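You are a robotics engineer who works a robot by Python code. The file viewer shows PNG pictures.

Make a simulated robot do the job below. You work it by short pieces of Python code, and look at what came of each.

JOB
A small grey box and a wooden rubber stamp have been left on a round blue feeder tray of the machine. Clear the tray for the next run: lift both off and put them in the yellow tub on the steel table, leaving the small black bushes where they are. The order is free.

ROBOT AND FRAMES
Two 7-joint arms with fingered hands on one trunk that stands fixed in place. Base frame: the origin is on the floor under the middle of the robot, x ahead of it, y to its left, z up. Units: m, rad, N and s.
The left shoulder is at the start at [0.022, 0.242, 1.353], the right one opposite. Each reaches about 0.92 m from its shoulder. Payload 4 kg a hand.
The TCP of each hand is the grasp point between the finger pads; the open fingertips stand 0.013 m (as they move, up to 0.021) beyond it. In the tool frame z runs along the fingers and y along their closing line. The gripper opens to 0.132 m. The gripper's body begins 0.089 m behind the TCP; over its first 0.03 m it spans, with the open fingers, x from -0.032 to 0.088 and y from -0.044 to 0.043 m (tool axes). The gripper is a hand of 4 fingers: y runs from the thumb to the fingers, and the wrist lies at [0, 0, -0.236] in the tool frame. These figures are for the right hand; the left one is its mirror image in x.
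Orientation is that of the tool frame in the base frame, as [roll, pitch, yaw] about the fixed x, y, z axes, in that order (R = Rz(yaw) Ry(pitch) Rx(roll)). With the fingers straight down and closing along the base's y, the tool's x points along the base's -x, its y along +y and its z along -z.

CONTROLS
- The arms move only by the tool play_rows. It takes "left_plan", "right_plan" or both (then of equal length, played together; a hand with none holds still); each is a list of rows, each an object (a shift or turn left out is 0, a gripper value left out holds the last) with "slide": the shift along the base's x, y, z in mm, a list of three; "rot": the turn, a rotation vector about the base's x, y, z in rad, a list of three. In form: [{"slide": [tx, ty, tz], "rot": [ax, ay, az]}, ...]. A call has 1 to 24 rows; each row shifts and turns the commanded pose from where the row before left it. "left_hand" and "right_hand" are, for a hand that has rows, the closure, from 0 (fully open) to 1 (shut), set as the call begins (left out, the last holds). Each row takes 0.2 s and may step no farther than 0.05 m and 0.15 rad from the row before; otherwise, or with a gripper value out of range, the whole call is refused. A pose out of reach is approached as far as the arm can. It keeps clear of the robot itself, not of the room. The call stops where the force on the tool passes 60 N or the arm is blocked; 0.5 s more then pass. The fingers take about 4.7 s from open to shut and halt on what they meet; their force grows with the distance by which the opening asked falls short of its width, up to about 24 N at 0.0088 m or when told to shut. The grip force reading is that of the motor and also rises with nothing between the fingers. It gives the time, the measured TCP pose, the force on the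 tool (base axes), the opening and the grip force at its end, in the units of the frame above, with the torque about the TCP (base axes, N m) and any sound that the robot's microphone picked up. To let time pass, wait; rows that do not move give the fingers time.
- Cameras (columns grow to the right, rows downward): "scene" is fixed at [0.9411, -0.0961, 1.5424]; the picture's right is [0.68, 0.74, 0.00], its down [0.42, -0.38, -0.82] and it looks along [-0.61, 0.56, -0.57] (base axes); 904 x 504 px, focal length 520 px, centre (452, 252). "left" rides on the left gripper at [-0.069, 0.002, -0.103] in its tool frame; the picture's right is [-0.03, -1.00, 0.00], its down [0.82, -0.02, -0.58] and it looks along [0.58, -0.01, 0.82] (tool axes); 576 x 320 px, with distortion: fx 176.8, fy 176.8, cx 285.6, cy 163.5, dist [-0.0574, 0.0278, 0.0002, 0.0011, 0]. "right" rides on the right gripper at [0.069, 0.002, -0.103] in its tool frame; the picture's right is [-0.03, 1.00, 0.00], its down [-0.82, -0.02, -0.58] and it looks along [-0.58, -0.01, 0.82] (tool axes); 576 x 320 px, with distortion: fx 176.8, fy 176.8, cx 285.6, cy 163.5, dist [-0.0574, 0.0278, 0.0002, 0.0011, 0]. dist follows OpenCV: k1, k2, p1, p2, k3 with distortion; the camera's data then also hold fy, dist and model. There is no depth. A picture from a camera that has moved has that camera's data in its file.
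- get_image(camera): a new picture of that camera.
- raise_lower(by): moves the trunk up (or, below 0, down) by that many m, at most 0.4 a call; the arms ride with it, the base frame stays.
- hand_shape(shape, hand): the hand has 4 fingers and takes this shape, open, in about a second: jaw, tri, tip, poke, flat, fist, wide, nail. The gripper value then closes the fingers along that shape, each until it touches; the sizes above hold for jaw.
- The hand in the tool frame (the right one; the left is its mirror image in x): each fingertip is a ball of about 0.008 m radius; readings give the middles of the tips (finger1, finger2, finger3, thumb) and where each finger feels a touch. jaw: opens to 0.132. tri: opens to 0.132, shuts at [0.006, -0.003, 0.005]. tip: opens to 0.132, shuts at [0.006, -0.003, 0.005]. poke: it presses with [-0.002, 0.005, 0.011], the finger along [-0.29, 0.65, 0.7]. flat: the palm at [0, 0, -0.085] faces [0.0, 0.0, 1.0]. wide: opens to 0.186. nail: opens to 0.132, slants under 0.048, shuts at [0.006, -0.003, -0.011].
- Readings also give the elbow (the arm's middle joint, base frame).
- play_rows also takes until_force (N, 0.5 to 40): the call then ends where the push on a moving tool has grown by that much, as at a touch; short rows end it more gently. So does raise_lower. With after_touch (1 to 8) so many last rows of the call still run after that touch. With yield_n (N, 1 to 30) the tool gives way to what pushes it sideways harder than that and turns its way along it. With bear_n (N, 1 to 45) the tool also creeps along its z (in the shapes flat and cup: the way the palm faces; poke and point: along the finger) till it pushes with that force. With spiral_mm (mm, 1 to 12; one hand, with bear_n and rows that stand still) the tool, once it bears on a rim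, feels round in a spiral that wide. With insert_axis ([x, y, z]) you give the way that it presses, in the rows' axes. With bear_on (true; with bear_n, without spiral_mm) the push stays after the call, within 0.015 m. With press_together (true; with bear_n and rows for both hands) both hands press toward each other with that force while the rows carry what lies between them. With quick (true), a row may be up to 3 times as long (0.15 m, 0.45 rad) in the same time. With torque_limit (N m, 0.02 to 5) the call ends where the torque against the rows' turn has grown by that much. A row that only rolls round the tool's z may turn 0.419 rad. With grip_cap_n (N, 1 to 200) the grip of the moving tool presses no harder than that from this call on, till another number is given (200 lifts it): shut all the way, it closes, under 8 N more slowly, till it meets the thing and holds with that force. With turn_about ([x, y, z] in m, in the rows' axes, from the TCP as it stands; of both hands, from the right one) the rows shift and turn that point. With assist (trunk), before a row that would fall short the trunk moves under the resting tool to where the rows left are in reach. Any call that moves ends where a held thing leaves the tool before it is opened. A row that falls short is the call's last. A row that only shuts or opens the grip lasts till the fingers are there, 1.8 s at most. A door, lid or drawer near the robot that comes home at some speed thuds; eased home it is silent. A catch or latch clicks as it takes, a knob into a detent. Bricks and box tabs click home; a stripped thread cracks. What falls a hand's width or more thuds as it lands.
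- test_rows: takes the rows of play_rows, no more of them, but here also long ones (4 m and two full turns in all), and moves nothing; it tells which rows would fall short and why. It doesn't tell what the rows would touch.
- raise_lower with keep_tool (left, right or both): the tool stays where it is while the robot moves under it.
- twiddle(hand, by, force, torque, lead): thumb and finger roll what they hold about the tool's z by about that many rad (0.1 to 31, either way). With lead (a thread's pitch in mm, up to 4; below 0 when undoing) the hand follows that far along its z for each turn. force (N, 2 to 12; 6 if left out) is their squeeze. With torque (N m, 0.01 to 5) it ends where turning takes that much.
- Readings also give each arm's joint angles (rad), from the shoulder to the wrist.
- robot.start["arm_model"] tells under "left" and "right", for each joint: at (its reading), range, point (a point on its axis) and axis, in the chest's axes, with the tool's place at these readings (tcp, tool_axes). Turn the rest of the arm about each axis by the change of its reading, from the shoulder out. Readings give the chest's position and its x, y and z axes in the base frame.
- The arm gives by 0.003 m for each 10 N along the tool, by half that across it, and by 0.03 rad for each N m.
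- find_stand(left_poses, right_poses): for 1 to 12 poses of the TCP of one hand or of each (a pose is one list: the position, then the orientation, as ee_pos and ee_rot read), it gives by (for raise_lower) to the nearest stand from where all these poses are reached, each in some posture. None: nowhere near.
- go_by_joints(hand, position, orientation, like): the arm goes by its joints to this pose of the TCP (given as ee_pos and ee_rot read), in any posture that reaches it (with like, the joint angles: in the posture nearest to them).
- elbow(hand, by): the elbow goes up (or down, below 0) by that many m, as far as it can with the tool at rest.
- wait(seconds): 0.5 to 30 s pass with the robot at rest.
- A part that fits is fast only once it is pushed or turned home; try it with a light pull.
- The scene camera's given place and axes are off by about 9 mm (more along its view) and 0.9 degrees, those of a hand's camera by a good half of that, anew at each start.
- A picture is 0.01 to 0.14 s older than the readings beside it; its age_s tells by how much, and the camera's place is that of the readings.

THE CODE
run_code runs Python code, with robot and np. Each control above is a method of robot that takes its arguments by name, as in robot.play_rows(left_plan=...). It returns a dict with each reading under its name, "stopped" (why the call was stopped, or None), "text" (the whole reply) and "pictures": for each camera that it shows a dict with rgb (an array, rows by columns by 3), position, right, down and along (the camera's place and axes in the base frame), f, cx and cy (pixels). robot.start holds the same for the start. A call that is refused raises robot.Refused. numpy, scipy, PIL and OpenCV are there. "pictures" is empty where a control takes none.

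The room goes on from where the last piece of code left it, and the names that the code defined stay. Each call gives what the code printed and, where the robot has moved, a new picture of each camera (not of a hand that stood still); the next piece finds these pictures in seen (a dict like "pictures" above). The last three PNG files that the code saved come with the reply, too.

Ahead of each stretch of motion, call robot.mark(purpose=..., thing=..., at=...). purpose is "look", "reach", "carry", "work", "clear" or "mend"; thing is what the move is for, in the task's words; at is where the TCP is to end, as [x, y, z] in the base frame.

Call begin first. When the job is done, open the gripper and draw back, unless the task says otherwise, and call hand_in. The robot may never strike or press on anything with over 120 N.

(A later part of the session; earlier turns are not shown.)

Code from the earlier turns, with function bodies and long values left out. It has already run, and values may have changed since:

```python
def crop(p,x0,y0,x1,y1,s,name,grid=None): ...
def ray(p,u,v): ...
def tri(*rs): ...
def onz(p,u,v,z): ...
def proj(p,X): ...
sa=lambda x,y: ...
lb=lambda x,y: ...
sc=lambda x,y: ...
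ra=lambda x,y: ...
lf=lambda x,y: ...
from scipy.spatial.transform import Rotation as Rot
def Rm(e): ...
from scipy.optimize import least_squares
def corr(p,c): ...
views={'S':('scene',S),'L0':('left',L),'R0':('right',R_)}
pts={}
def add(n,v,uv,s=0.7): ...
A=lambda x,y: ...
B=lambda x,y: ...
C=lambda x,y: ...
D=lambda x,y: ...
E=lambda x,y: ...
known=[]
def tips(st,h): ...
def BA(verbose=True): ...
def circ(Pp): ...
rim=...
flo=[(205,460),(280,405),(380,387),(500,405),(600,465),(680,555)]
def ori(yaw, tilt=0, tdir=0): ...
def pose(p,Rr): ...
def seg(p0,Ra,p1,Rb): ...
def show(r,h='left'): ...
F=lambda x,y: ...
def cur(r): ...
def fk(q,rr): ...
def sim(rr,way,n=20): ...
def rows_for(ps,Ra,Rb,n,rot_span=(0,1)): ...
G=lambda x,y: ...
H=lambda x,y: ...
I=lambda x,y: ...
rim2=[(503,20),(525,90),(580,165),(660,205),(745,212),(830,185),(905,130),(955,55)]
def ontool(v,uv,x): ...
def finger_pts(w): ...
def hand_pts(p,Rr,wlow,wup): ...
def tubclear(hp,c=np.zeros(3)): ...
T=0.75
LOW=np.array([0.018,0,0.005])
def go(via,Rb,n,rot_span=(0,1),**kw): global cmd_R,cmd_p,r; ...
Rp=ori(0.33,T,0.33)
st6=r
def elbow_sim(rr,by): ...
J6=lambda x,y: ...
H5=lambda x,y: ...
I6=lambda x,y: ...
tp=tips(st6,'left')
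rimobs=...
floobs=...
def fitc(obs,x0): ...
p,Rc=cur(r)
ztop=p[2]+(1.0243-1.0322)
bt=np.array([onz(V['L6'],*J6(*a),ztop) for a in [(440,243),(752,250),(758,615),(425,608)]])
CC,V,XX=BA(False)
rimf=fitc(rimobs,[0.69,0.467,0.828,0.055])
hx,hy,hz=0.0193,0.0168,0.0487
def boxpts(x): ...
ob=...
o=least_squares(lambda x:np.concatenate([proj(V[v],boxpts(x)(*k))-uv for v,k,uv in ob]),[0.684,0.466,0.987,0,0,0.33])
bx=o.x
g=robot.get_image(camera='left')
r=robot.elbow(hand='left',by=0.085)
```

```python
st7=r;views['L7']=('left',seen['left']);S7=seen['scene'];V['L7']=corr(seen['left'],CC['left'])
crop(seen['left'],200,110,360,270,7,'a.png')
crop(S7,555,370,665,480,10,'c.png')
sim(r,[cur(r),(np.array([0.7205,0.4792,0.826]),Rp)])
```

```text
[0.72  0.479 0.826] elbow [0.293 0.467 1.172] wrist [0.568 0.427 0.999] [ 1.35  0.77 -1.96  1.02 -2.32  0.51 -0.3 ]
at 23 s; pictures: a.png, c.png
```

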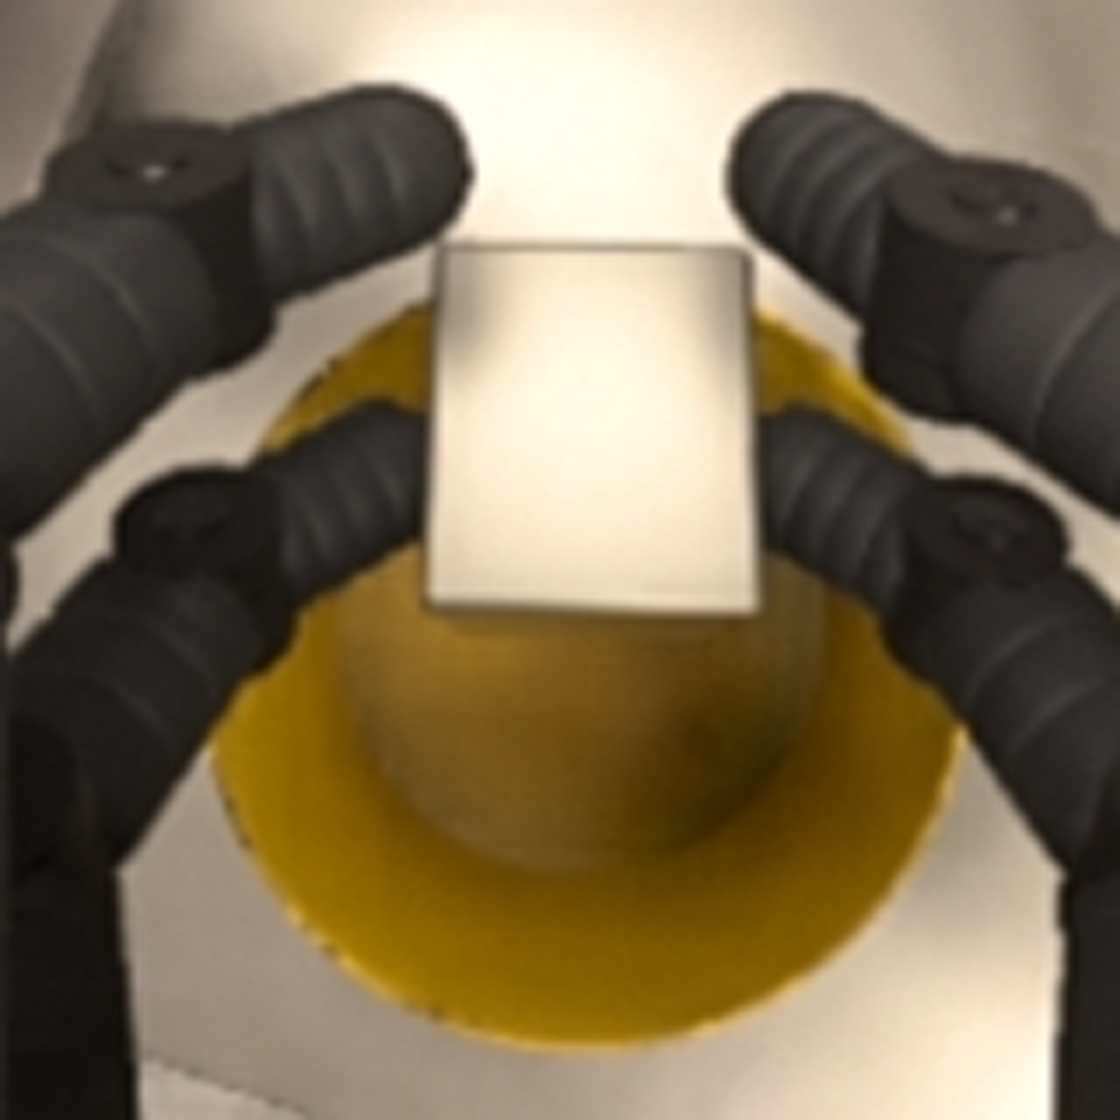

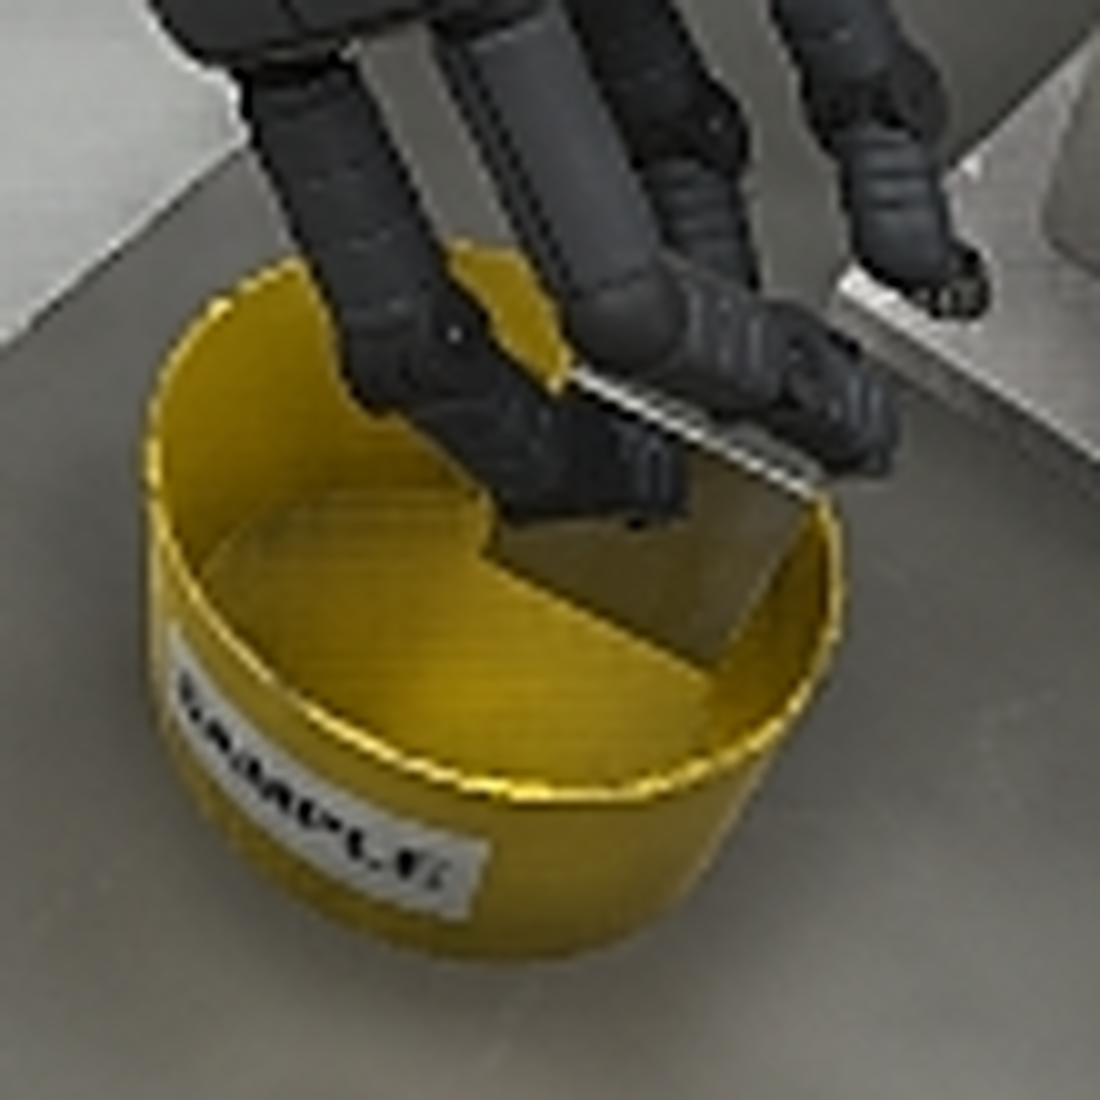

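```python
rimobs['L7']=[J6(*a) for a in [(420,305),(335,365),(272,440),(215,750),(250,850),(340,965),(450,1025),(580,1047),(700,1030),(820,965),(910,860),(955,750),(905,440),(840,365),(770,315)]]
c7=circ([onz(V['L7'],*uv,0.8235) for uv in rimobs['L7']]);print(c7,fitc(rimobs,[0.69,0.467,0.828,0.055]))
print(circ([onz(V['L7'],*J6(*a),0.770) for a in [(338,640),(370,760),(450,840),(570,873),(690,848),(780,775),(828,650)]]))
dd=c7[0]-[0.691,0.4696];assert np.linalg.norm(dd)<0.003
go([[0.7196+dd[0]*0.7,0.4792+dd[1]*0.7,0.829]],Rp,14,until_force=2.5)
show(r)
```

```text
(array([0.6914, 0.469 ]), np.float64(0.0559), np.float64(0.0003)) (array([0.6909, 0.4694, 0.8235, 0.0552]), np.float64(0.0011))
(array([0.6916, 0.4691]), np.float64(0.0464), np.float64(0.0004))
stopped stopped in row 14 (left hand): the force on the tool changed by as much as was asked; the commanded pose now lies on the row's line, as far along as the tool got
time_s 26.2
left_ee_pos [0.7189, 0.4788, 0.8358]
left_ee_rot [3.137, 0.751, -2.821]
left_ft_force [0.3, 1.4, 0.7]
left_ft_torque [0.01, 0.03, -0.01]
left_width 0.0233
left_gripper_force 0.1
left_shape tip
left_fingertips [[-0.0178, 0.0189, 0.0052], [0.0181, 0.0221, 0.0064], [0.0179, -0.0218, 0.0055], [-0.0178, -0.0187, 0.0051]]
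left_touch [None, [0.0178, 0.0181, 0.0065], [0.0185, -0.0169, 0.0058], None]
left_joint angles [1.37, 0.792, -1.941, 1.07, -2.323, 0.534, -0.314]
left_elbow [0.2883, 0.4726, 1.1777]
left joints allow a turn about the tool's z of [3.142, -4.189]
chest position [0.0098, -0.0001, 1.2517]
at 26 s; pictures: scene, left
```

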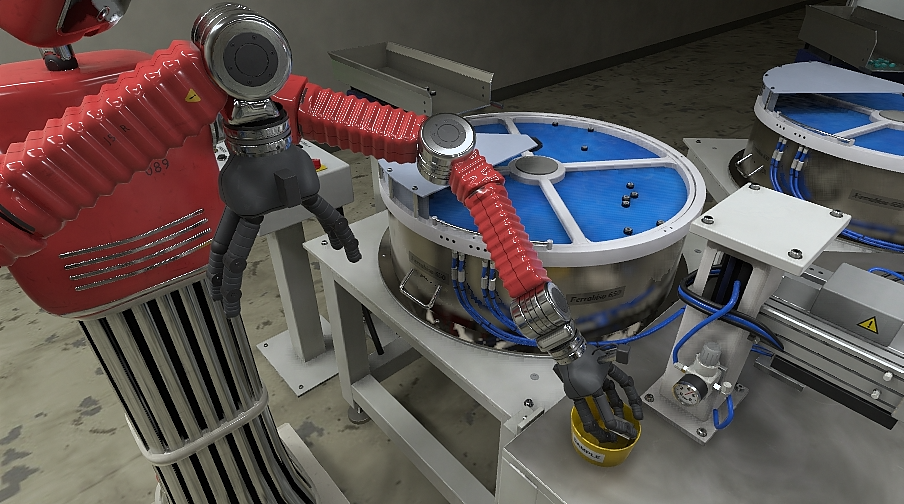

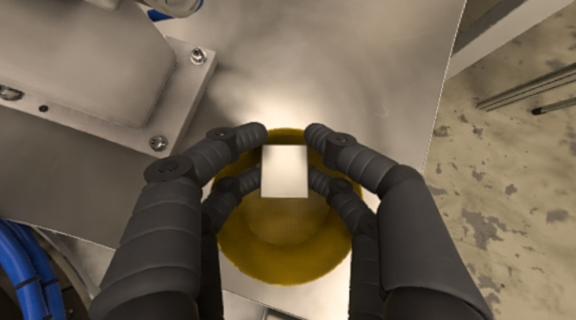

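```python
st8=r;V['L8']=corr(seen['left'],CC['left']);S8=seen['scene']
crop(seen['left'],190,105,380,295,6,'a.png')
crop(S8,555,370,665,480,10,'c.png')
print(r['text'])
```

```text
time_s: 26.2
left_ee_pos: [0.7189, 0.4788, 0.8358]
left_ee_rot: [3.137, 0.751, -2.821]
left_ft_force: [0.3, 1.4, 0.7]
left_ft_torque: [0.01, 0.03, -0.01]
left_width: 0.0233
left_gripper_force: 0.1
left_shape: tip
left_fingertips: [[-0.0178, 0.0189, 0.0052], [0.0181, 0.0221, 0.0064], [0.0179, -0.0218, 0.0055], [-0.0178, -0.0187, 0.0051]]
left_touch: [-, [0.0178, 0.0181, 0.0065], [0.0185, -0.0169, 0.0058], -]
left_joint angles: [1.37, 0.792, -1.941, 1.07, -2.323, 0.534, -0.314]
left_elbow: [0.2883, 0.4726, 1.1777]
right_ee_pos: [0.4642, 0.0859, 1.1956]
right_ee_rot: [-3.141, -0.002, 3.141]
right_ft_force: [-0.1, 0.5, -1.6]
right_ft_torque: [0.0, 0.0, -0.01]
right_width: 0.132
right_gripper_force: 0.1
right_shape: jaw
right_fingertips: [[0.0188, 0.0746, 0.0054], [-0.0177, 0.0737, 0.0051], [-0.0182, -0.0748, 0.0056], [0.0186, -0.0731, 0.005]]
right_joint angles: [1.698, -0.044, -1.14, 1.326, 1.559, -2.007, -0.182]
right_elbow: [0.3788, -0.2002, 1.295]
left joints allow a turn about the tool's z of: [3.142, -4.189]
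trunk travel left (down, up): [-0.478, 0.277]
chest position: [0.0098, -0.0001, 1.2517]
chest axes: [[0.9993, 0.0, -0.0364], [0.0, 1.0, 0.0001], [0.0364, -0.0001, 0.9993]]
stopped in row 14 (left hand): the force on the tool changed by as much as was asked; the commanded pose now lies on the row's line, as far along as the tool got
at 26 s; pictures: a.png, c.png
```

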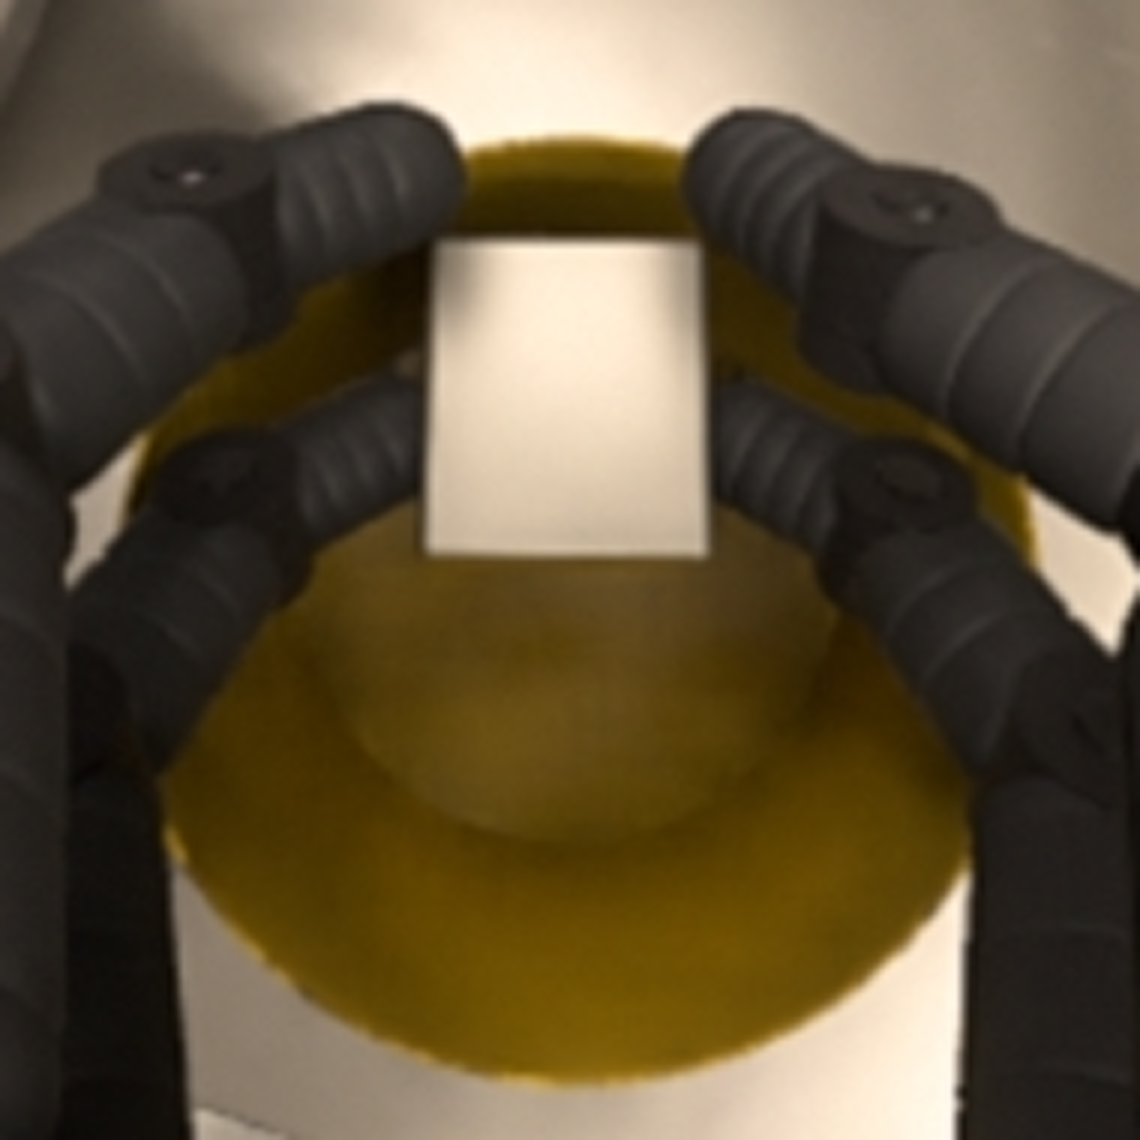

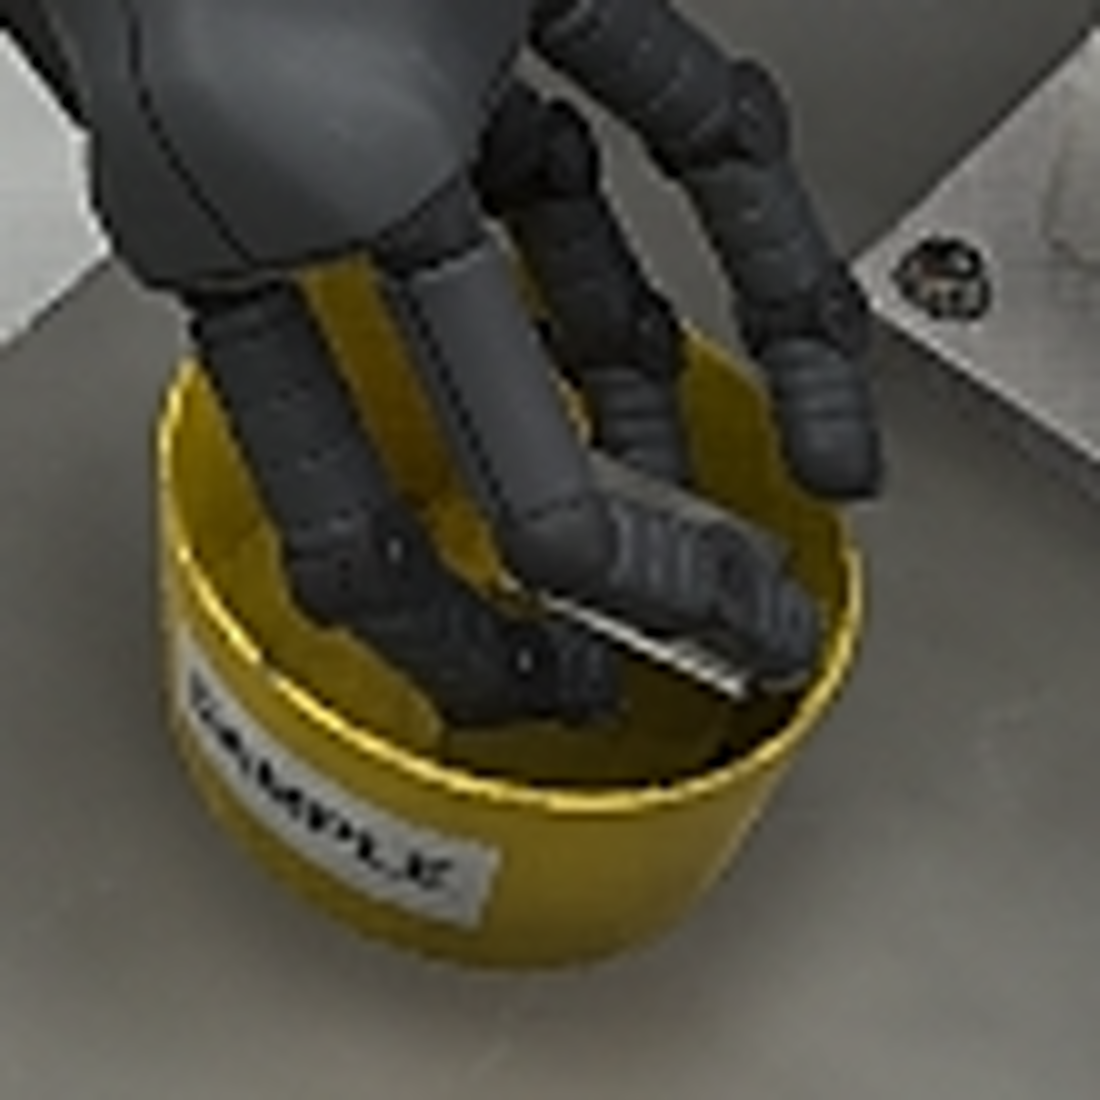

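```python
J8=lambda x,y:(190+x/6,105+y/6)
print(circ([onz(V['L8'],*J8(*a),0.8235) for a in [(480,150),(570,139),(670,150),(1025,490),(1035,550),(965,860),(880,965),(740,1050),(580,1082),(420,1058),(280,975),(175,850),(130,490)]]))
robot.mark(purpose='clear',thing='small grey box',at=[0.705,0.474,0.90])
r=robot.play_rows(left_plan=[{}],left_hand=0.68);show(r)
```

```text
(array([0.6929, 0.4697]), np.float64(0.0564), np.float64(0.0002))
stopped None
time_s 27.5
left_ee_pos [0.7202, 0.478, 0.8333]
left_ee_rot [3.137, 0.751, -2.821]
left_ft_force [0.3, -0.5, -1.4]
left_mean force [0.21, 0.22, 0.08]
left_ft_torque [0.01, 0.02, -0.02]
left_width 0.0402
left_gripper_force 0.1
left_shape tip
left_fingertips [[-0.0179, 0.0292, 0.0044], [0.0184, 0.0229, 0.0032], [0.0179, -0.0232, 0.0029], [-0.0179, -0.0287, 0.0055]]
left_touch [None, [0.0179, 0.0174, 0.0033], [0.0187, -0.0186, 0.0031], None]
left_joint angles [1.368, 0.791, -1.941, 1.068, -2.325, 0.534, -0.312]
left_elbow [0.2861, 0.4726, 1.1785]
left joints allow a turn about the tool's z of [3.142, -4.189]
chest position [0.0101, 0.0001, 1.2518]
at 27 s; pictures: scene, left
```

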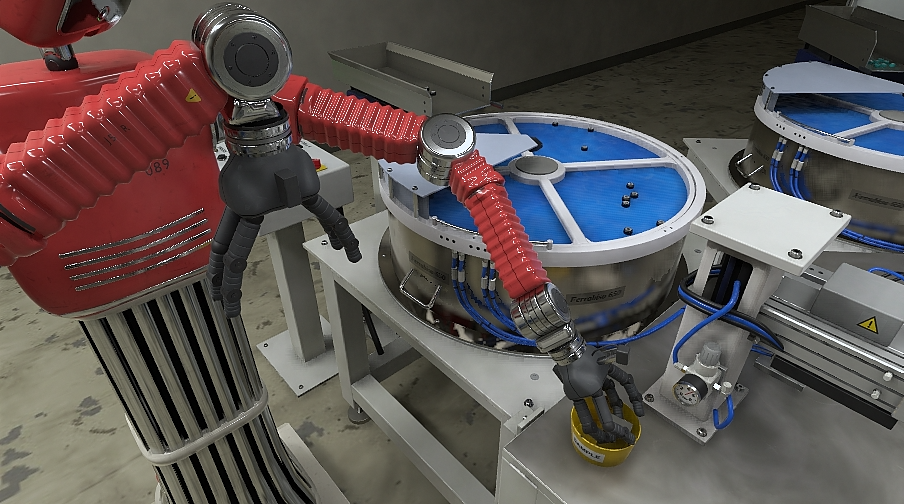

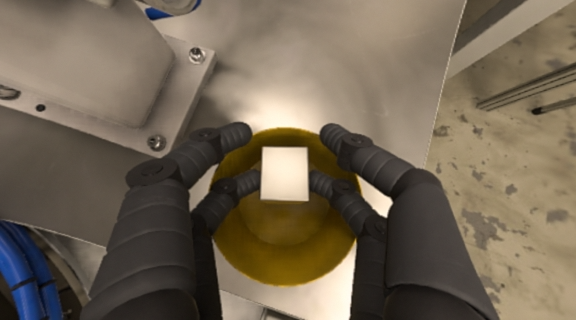

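```python
g=robot.get_image(camera='left');print(g['text'][:900]);crop(g['pictures']['left'],190,105,380,295,6,'a.png')
```

```text
taken
at 27 s; pictures: a.png
```

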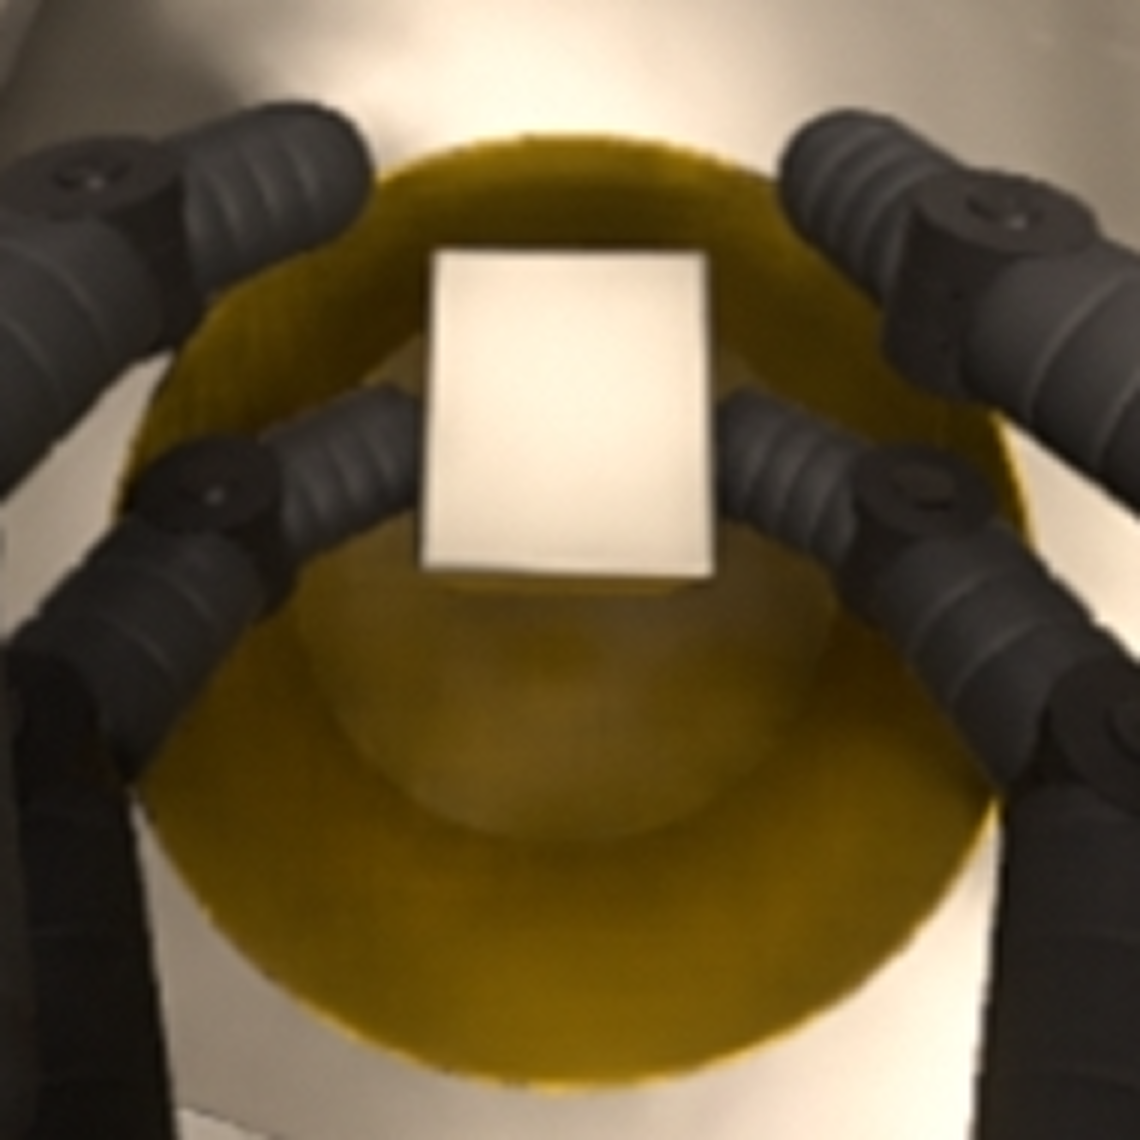

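```python
p,Rc=cur(r)
for w in (0.042,0.05,0.056,0.062): print(w,tubclear(hand_pts(p,Rc,w,w),np.array([0.6929,0.4697,0.7705])))
r=robot.play_rows(left_plan=[{},{},{}],left_hand=0.61);show(r)
```

```text
0.042 [4.9 3.5 9.6 9.4]
0.05 [2.9 1.5 9.5 9.4]
0.056 [ 1.3 -0.2  9.7  9.6]
0.062 [-0.5 -2.  10.  10. ]
stopped None
time_s 29.6
left_ee_pos [0.718, 0.4786, 0.8364]
left_ee_rot [3.137, 0.751, -2.821]
left_ft_force [0.6, 0.3, 2.6]
left_mean force [-0.13, -0.22, 0.57]
left_ft_torque [-0.04, 0.09, 0.03]
left_width 0.05
left_gripper_force 0.1
left_shape tip
left_fingertips [[-0.017, 0.0334, 0.0045], [0.0178, 0.0322, 0.0052], [0.018, -0.0319, 0.0036], [-0.0177, -0.0324, 0.0046]]
left_touch [None, [0.0228, 0.0515, -0.0063], [0.0228, -0.052, -0.0085], None]
left_joint angles [1.372, 0.791, -1.941, 1.07, -2.32, 0.536, -0.316]
left_elbow [0.2864, 0.4737, 1.1769]
left joints allow a turn about the tool's z of [3.142, -4.189]
chest position [0.0097, -0.0001, 1.2518]
at 30 s; pictures: scene, left
```

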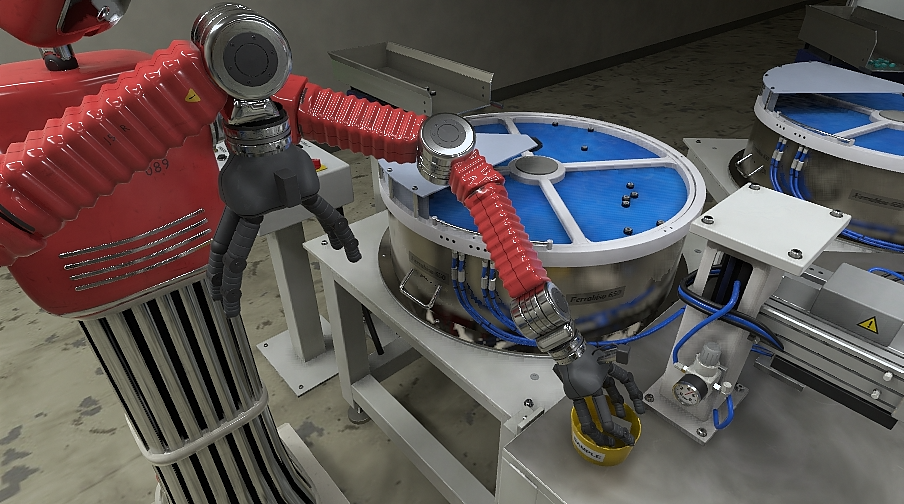

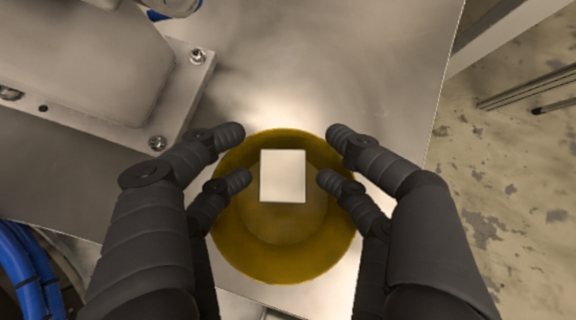

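```python
cmd_p=np.array([0.7200,0.4788,0.8335]);cmd_R=Rp
go([[0.720,0.4788,0.865],[0.712,0.476,0.91]],Rp,8)
show(r);st9=r
```

```text
stopped None
time_s 31.7
left_ee_pos [0.7112, 0.4751, 0.9112]
left_ee_rot [3.137, 0.751, -2.821]
left_ft_force [-0.2, -0.7, 0.2]
left_ft_torque [-0.03, 0.02, -0.01]
left_width 0.051
left_gripper_force 0.0
left_shape tip
left_fingertips [[-0.017, 0.0334, 0.0045], [0.0187, 0.0337, 0.005], [0.0184, -0.034, 0.0054], [-0.0177, -0.0324, 0.0046]]
left_joint angles [1.508, 0.909, -1.915, 1.285, -2.278, 0.686, -0.379]
left_elbow [0.2665, 0.505, 1.2195]
left joints allow a turn about the tool's z of [2.967, -4.189]
chest position [0.01, 0.0001, 1.2518]
at 32 s; pictures: scene, left
```

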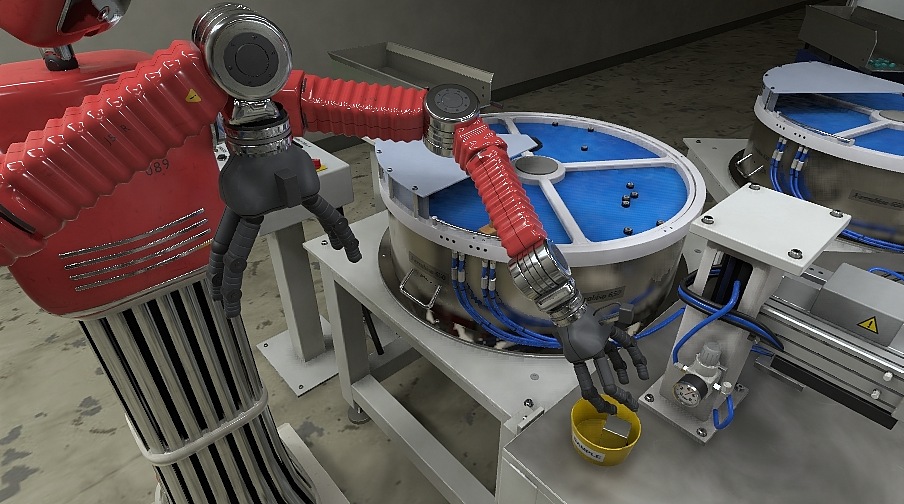

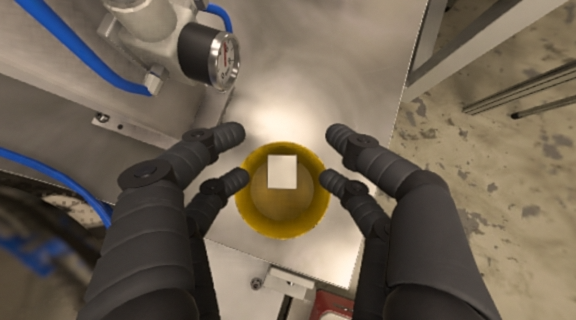

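```python
V['L9']=corr(seen['left'],CC['left']);S9=seen['scene']
crop(seen['left'],200,110,360,270,7,'a.png')
crop(S9,555,370,665,480,10,'c.png')
```

```text
at 32 s; pictures: a.png, c.png
```

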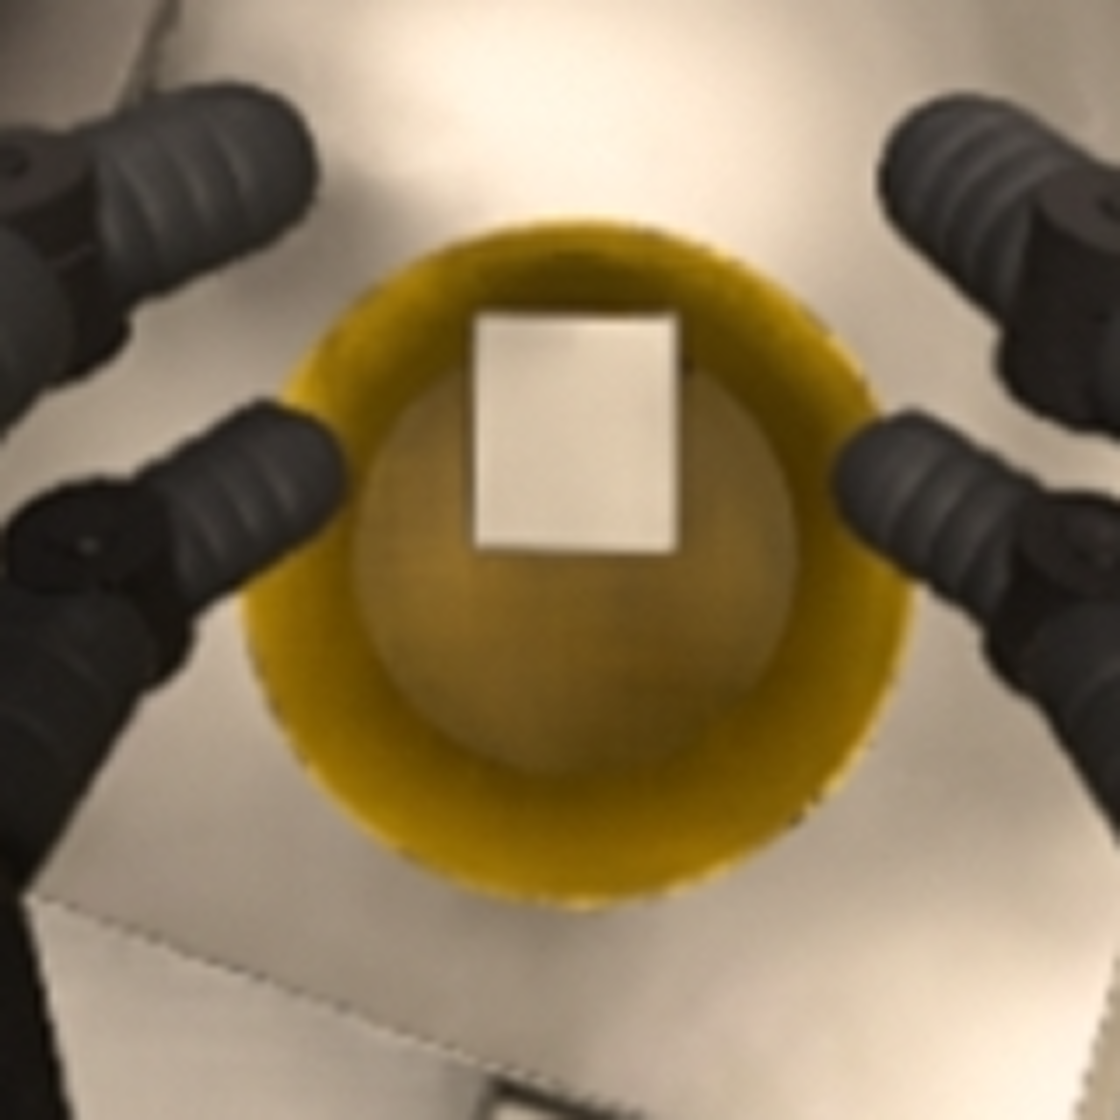

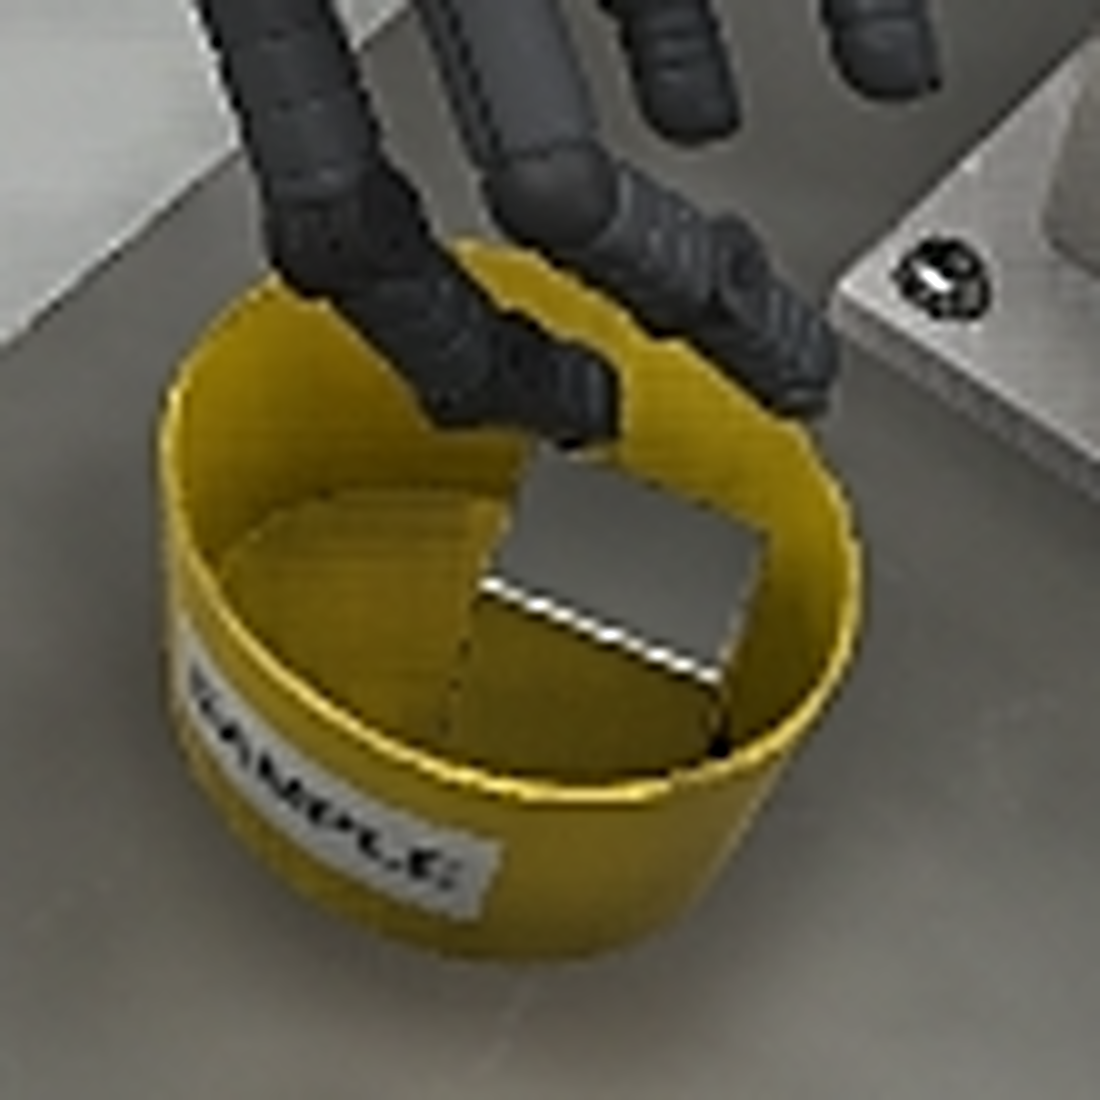

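```python
K9=lambda x,y:(555+x/10,370+y/10)
tc=circ([onz(V['L9'],*J6(*a),0.8235) for a in [(285,390),(370,290),(470,236),(580,219),(700,243),(810,315),(875,405),(910,610),(880,730),(800,820),(700,882),(580,905),(450,878),(330,790),(265,690),(245,600)]]);print(tc)
print(circ([onz(V['L9'],*J6(*a),0.771) for a in [(352,560),(380,440),(440,375),(720,378),(780,460),(799,560),(770,660),(690,745),(570,775),(450,740),(380,660)]]))
bt=[tri(ray(V['L9'],*J6(*a)),ray(V['S'],*K9(*b))) for a,b in [((474,314),(772,535)),((678,315),(722,682)),((677,553),(480,582)),((474,549),(535,442))]]
u=np.array([np.cos(0.33),np.sin(0.33)]);vv=np.array([-u[1],u[0]])
for X,e in bt: print(X,e,((X[:2]-tc[0])@u).round(4),((X[:2]-tc[0])@vv).round(4))
print('knob',XX['knob'])
for uv in [(577,278),(810,275),(817,381)]: print('stamp base',onz(V['L1'],*F(*uv),XX['stampbase++'][2]))
for T2 in (0.5,0.6,0.75):
    Rs=ori(0.02,T2,0.02);Rq=ori(0.33,T2,0.33);ps=XX['knob']-Rs@LOW
    sim(r,[cur(r),(np.array([0.66,0.47,1.04]),Rp),(np.array([0.5,0.52,1.12]),ori(0.2,(T2+T)/2,0.2)),(ps+[0,0,0.06],Rs),(ps,Rs),(ps+[0,0,0.08],Rs),(np.array([0.62,0.48,1.08]),Rq),(np.array([0.677,0.464,0.83])-Rq@LOW,Rq)]);print()
```

```text
(array([0.6932, 0.4717]), np.float64(0.056), np.float64(0.0004))
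(array([0.6935, 0.4721]), np.float64(0.0463), np.float64(0.0002))
[0.7246 0.5017 0.8216] [0.0006, 0.0006] 0.0394 0.0182
[0.7356 0.4689 0.8236] [0.0006, 0.0006] 0.0392 -0.0164
[0.698  0.4564 0.8231] [0.0003, 0.0003] -0.0004 -0.016
[0.6874 0.4883 0.8216] [0.0004, 0.0004] -0.0001 0.0176
knob [0.31870451 0.57671224 1.03564564]
stamp base [0.3337 0.6048 0.9915]
stamp base [0.3353 0.5448 0.9915]
stamp base [0.3055 0.5459 0.9915]
[0.66 0.47 1.04] elbow [0.211 0.546 1.269] wrist [0.508 0.418 1.213] [ 1.75  1.11 -1.87  1.63 -2.19  0.95 -0.46]
[0.5  0.52 1.12] elbow [0.058 0.596 1.257] wrist [0.365 0.492 1.312] [ 1.98  1.57 -1.77  1.99 -1.87  1.22 -0.91]
[0.332 0.577 1.109] elbow [-0.087  0.573  1.198] wrist [0.219 0.575 1.316] [ 2.03  2.03 -1.63  2.12 -1.62  1.44 -1.46]
[0.332 0.577 1.049] elbow [-0.102  0.566  1.191] wrist [0.219 0.575 1.256] [ 2.    2.08 -1.79  2.14 -1.71  1.28 -1.48]
[0.332 0.577 1.129] elbow [-0.08   0.576  1.201] wrist [0.219 0.575 1.336] [ 2.04  2.   -1.58  2.1  -1.59  1.5  -1.45]
[0.62 0.48 1.08] elbow [0.203 0.55  1.289] wrist [0.513 0.443 1.287] [ 1.85  1.13 -1.81  1.57 -1.83  1.2  -0.75]
[0.69  0.468 0.843] elbow [0.29  0.475 1.192] wrist [0.583 0.432 1.051] [ 1.41  0.8  -1.89  1.05 -1.87  0.73 -0.73]

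[0.66 0.47 1.04] elbow [0.211 0.546 1.269] wrist [0.508 0.418 1.213] [ 1.75  1.11 -1.87  1.63 -2.19  0.95 -0.46]
[0.5  0.52 1.12] elbow [0.049 0.597 1.254] wrist [0.355 0.491 1.305] [ 1.97  1.6  -1.77  2.02 -1.92  1.18 -0.89]
[0.331 0.577 1.11 ] elbow [-0.11   0.563  1.19 ] wrist [0.197 0.574 1.305] [ 2.02  2.1  -1.63  2.16 -1.63  1.33 -1.49]
[0.331 0.577 1.05 ] elbow [-0.124  0.555  1.183] wrist [0.197 0.574 1.245] [ 1.99  2.15 -1.79  2.17 -1.72  1.17 -1.51]
[0.331 0.577 1.13 ] elbow [-0.103  0.567  1.194] wrist [0.197 0.574 1.325] [ 2.02  2.08 -1.58  2.15 -1.6   1.38 -1.48]
[0.62 0.48 1.08] elbow [0.189 0.558 1.284] wrist [0.494 0.437 1.275] [ 1.85  1.18 -1.82  1.66 -1.95  1.14 -0.66]
[0.688 0.468 0.844] elbow [0.279 0.487 1.193] wrist [0.562 0.425 1.039] [ 1.42  0.84 -1.92  1.16 -2.08  0.66 -0.52]

[0.66 0.47 1.04] elbow [0.211 0.546 1.269] wrist [0.508 0.418 1.213] [ 1.75  1.11 -1.87  1.63 -2.19  0.95 -0.46]
[0.5  0.52 1.12] elbow [0.036 0.597 1.248] wrist [0.342 0.488 1.293] [ 1.95  1.64 -1.78  2.07 -2.    1.11 -0.85]
[0.328 0.577 1.112] elbow [-0.143  0.545  1.182] wrist [0.167 0.574 1.285] [ 1.98  2.21 -1.64  2.21 -1.63  1.14 -1.54]
[0.328 0.577 1.052] elbow [-0.154  0.536  1.173] wrist [0.167 0.574 1.225] [ 1.98  2.25 -1.82  2.21 -1.73  0.99 -1.57]
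[0.328 0.577 1.132] elbow [-0.137  0.549  1.186] wrist [0.167 0.574 1.305] [ 1.99  2.19 -1.58  2.21 -1.6   1.19 -1.53]
[0.62 0.48 1.08] elbow [0.172 0.567 1.277] wrist [0.468 0.428 1.253] [ 1.84  1.24 -1.85  1.78 -2.15  1.05 -0.51]
[0.686 0.467 0.846] elbow [0.266 0.499 1.189] wrist [0.534 0.415 1.019] [ 1.39  0.89 -1.94  1.28 -2.46  0.63 -0.18]
at 32 s; pictures: none, as the robot has not moved
```

```python
hp=tri(ray(V['S'],329,117),ray(V['L0'],233.3,275.8));print('hopper shelf',hp)
assert hp[0][1]>0.7 or hp[0][0]<-0.35
T2=0.6;Rs=ori(0.0,T2,0.0);Rq=ori(0.33,T2,0.33);ps=XX['knob']-Rs@LOW
robot.mark(purpose='reach',thing='wooden rubber stamp',at=[float(a) for a in ps])
go([[0.665,0.475,1.03],[0.53,0.515,1.115],[0.39,0.565,1.125],ps+[0,0,0.05]],Rs,22,left_hand=0.58)
show(r);st10=r
```

```text
hopper shelf (array([-0.6145,  0.741 ,  0.9401]), [0.0016, 0.0016])
stopped None
time_s 36.7
left_ee_pos [0.3313, 0.5779, 1.1015]
left_ee_rot [-3.141, 0.597, -3.14]
left_ft_force [0.1, 0.1, 0.3]
left_ft_torque [-0.01, 0.02, -0.01]
left_width 0.055
left_gripper_force 0.1
left_shape tip
left_fingertips [[-0.0178, 0.0347, 0.0044], [0.0181, 0.036, 0.0053], [0.018, -0.0355, 0.0049], [-0.0181, -0.0357, 0.0041]]
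left_joint angles [2.08, 2.114, -1.681, 2.157, -1.639, 1.356, -1.524]
left_elbow [-0.1091, 0.5619, 1.1771]
left joints allow a turn about the tool's z of [1.396, -4.538]
chest position [0.0095, 0.0001, 1.2522]
at 37 s; pictures: scene, left
```

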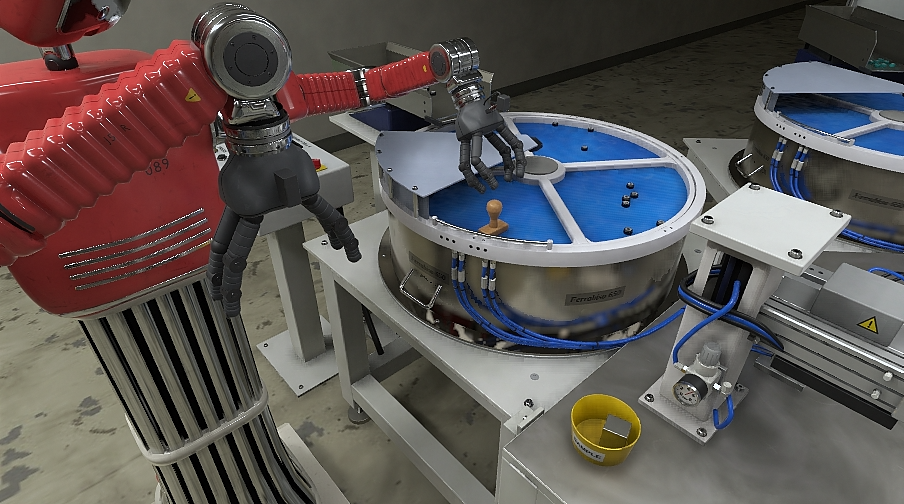

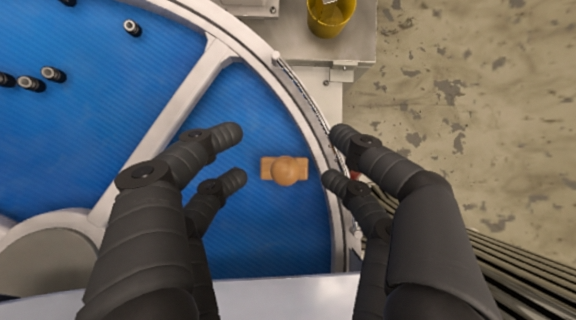

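```python
views['L10']=('left',seen['left']);S10=seen['scene']
crop(seen['left'],200,110,360,270,7,'a.png')
crop(S10,430,90,550,255,7,'c.png')
```

```text
at 37 s; pictures: a.png, c.png
```

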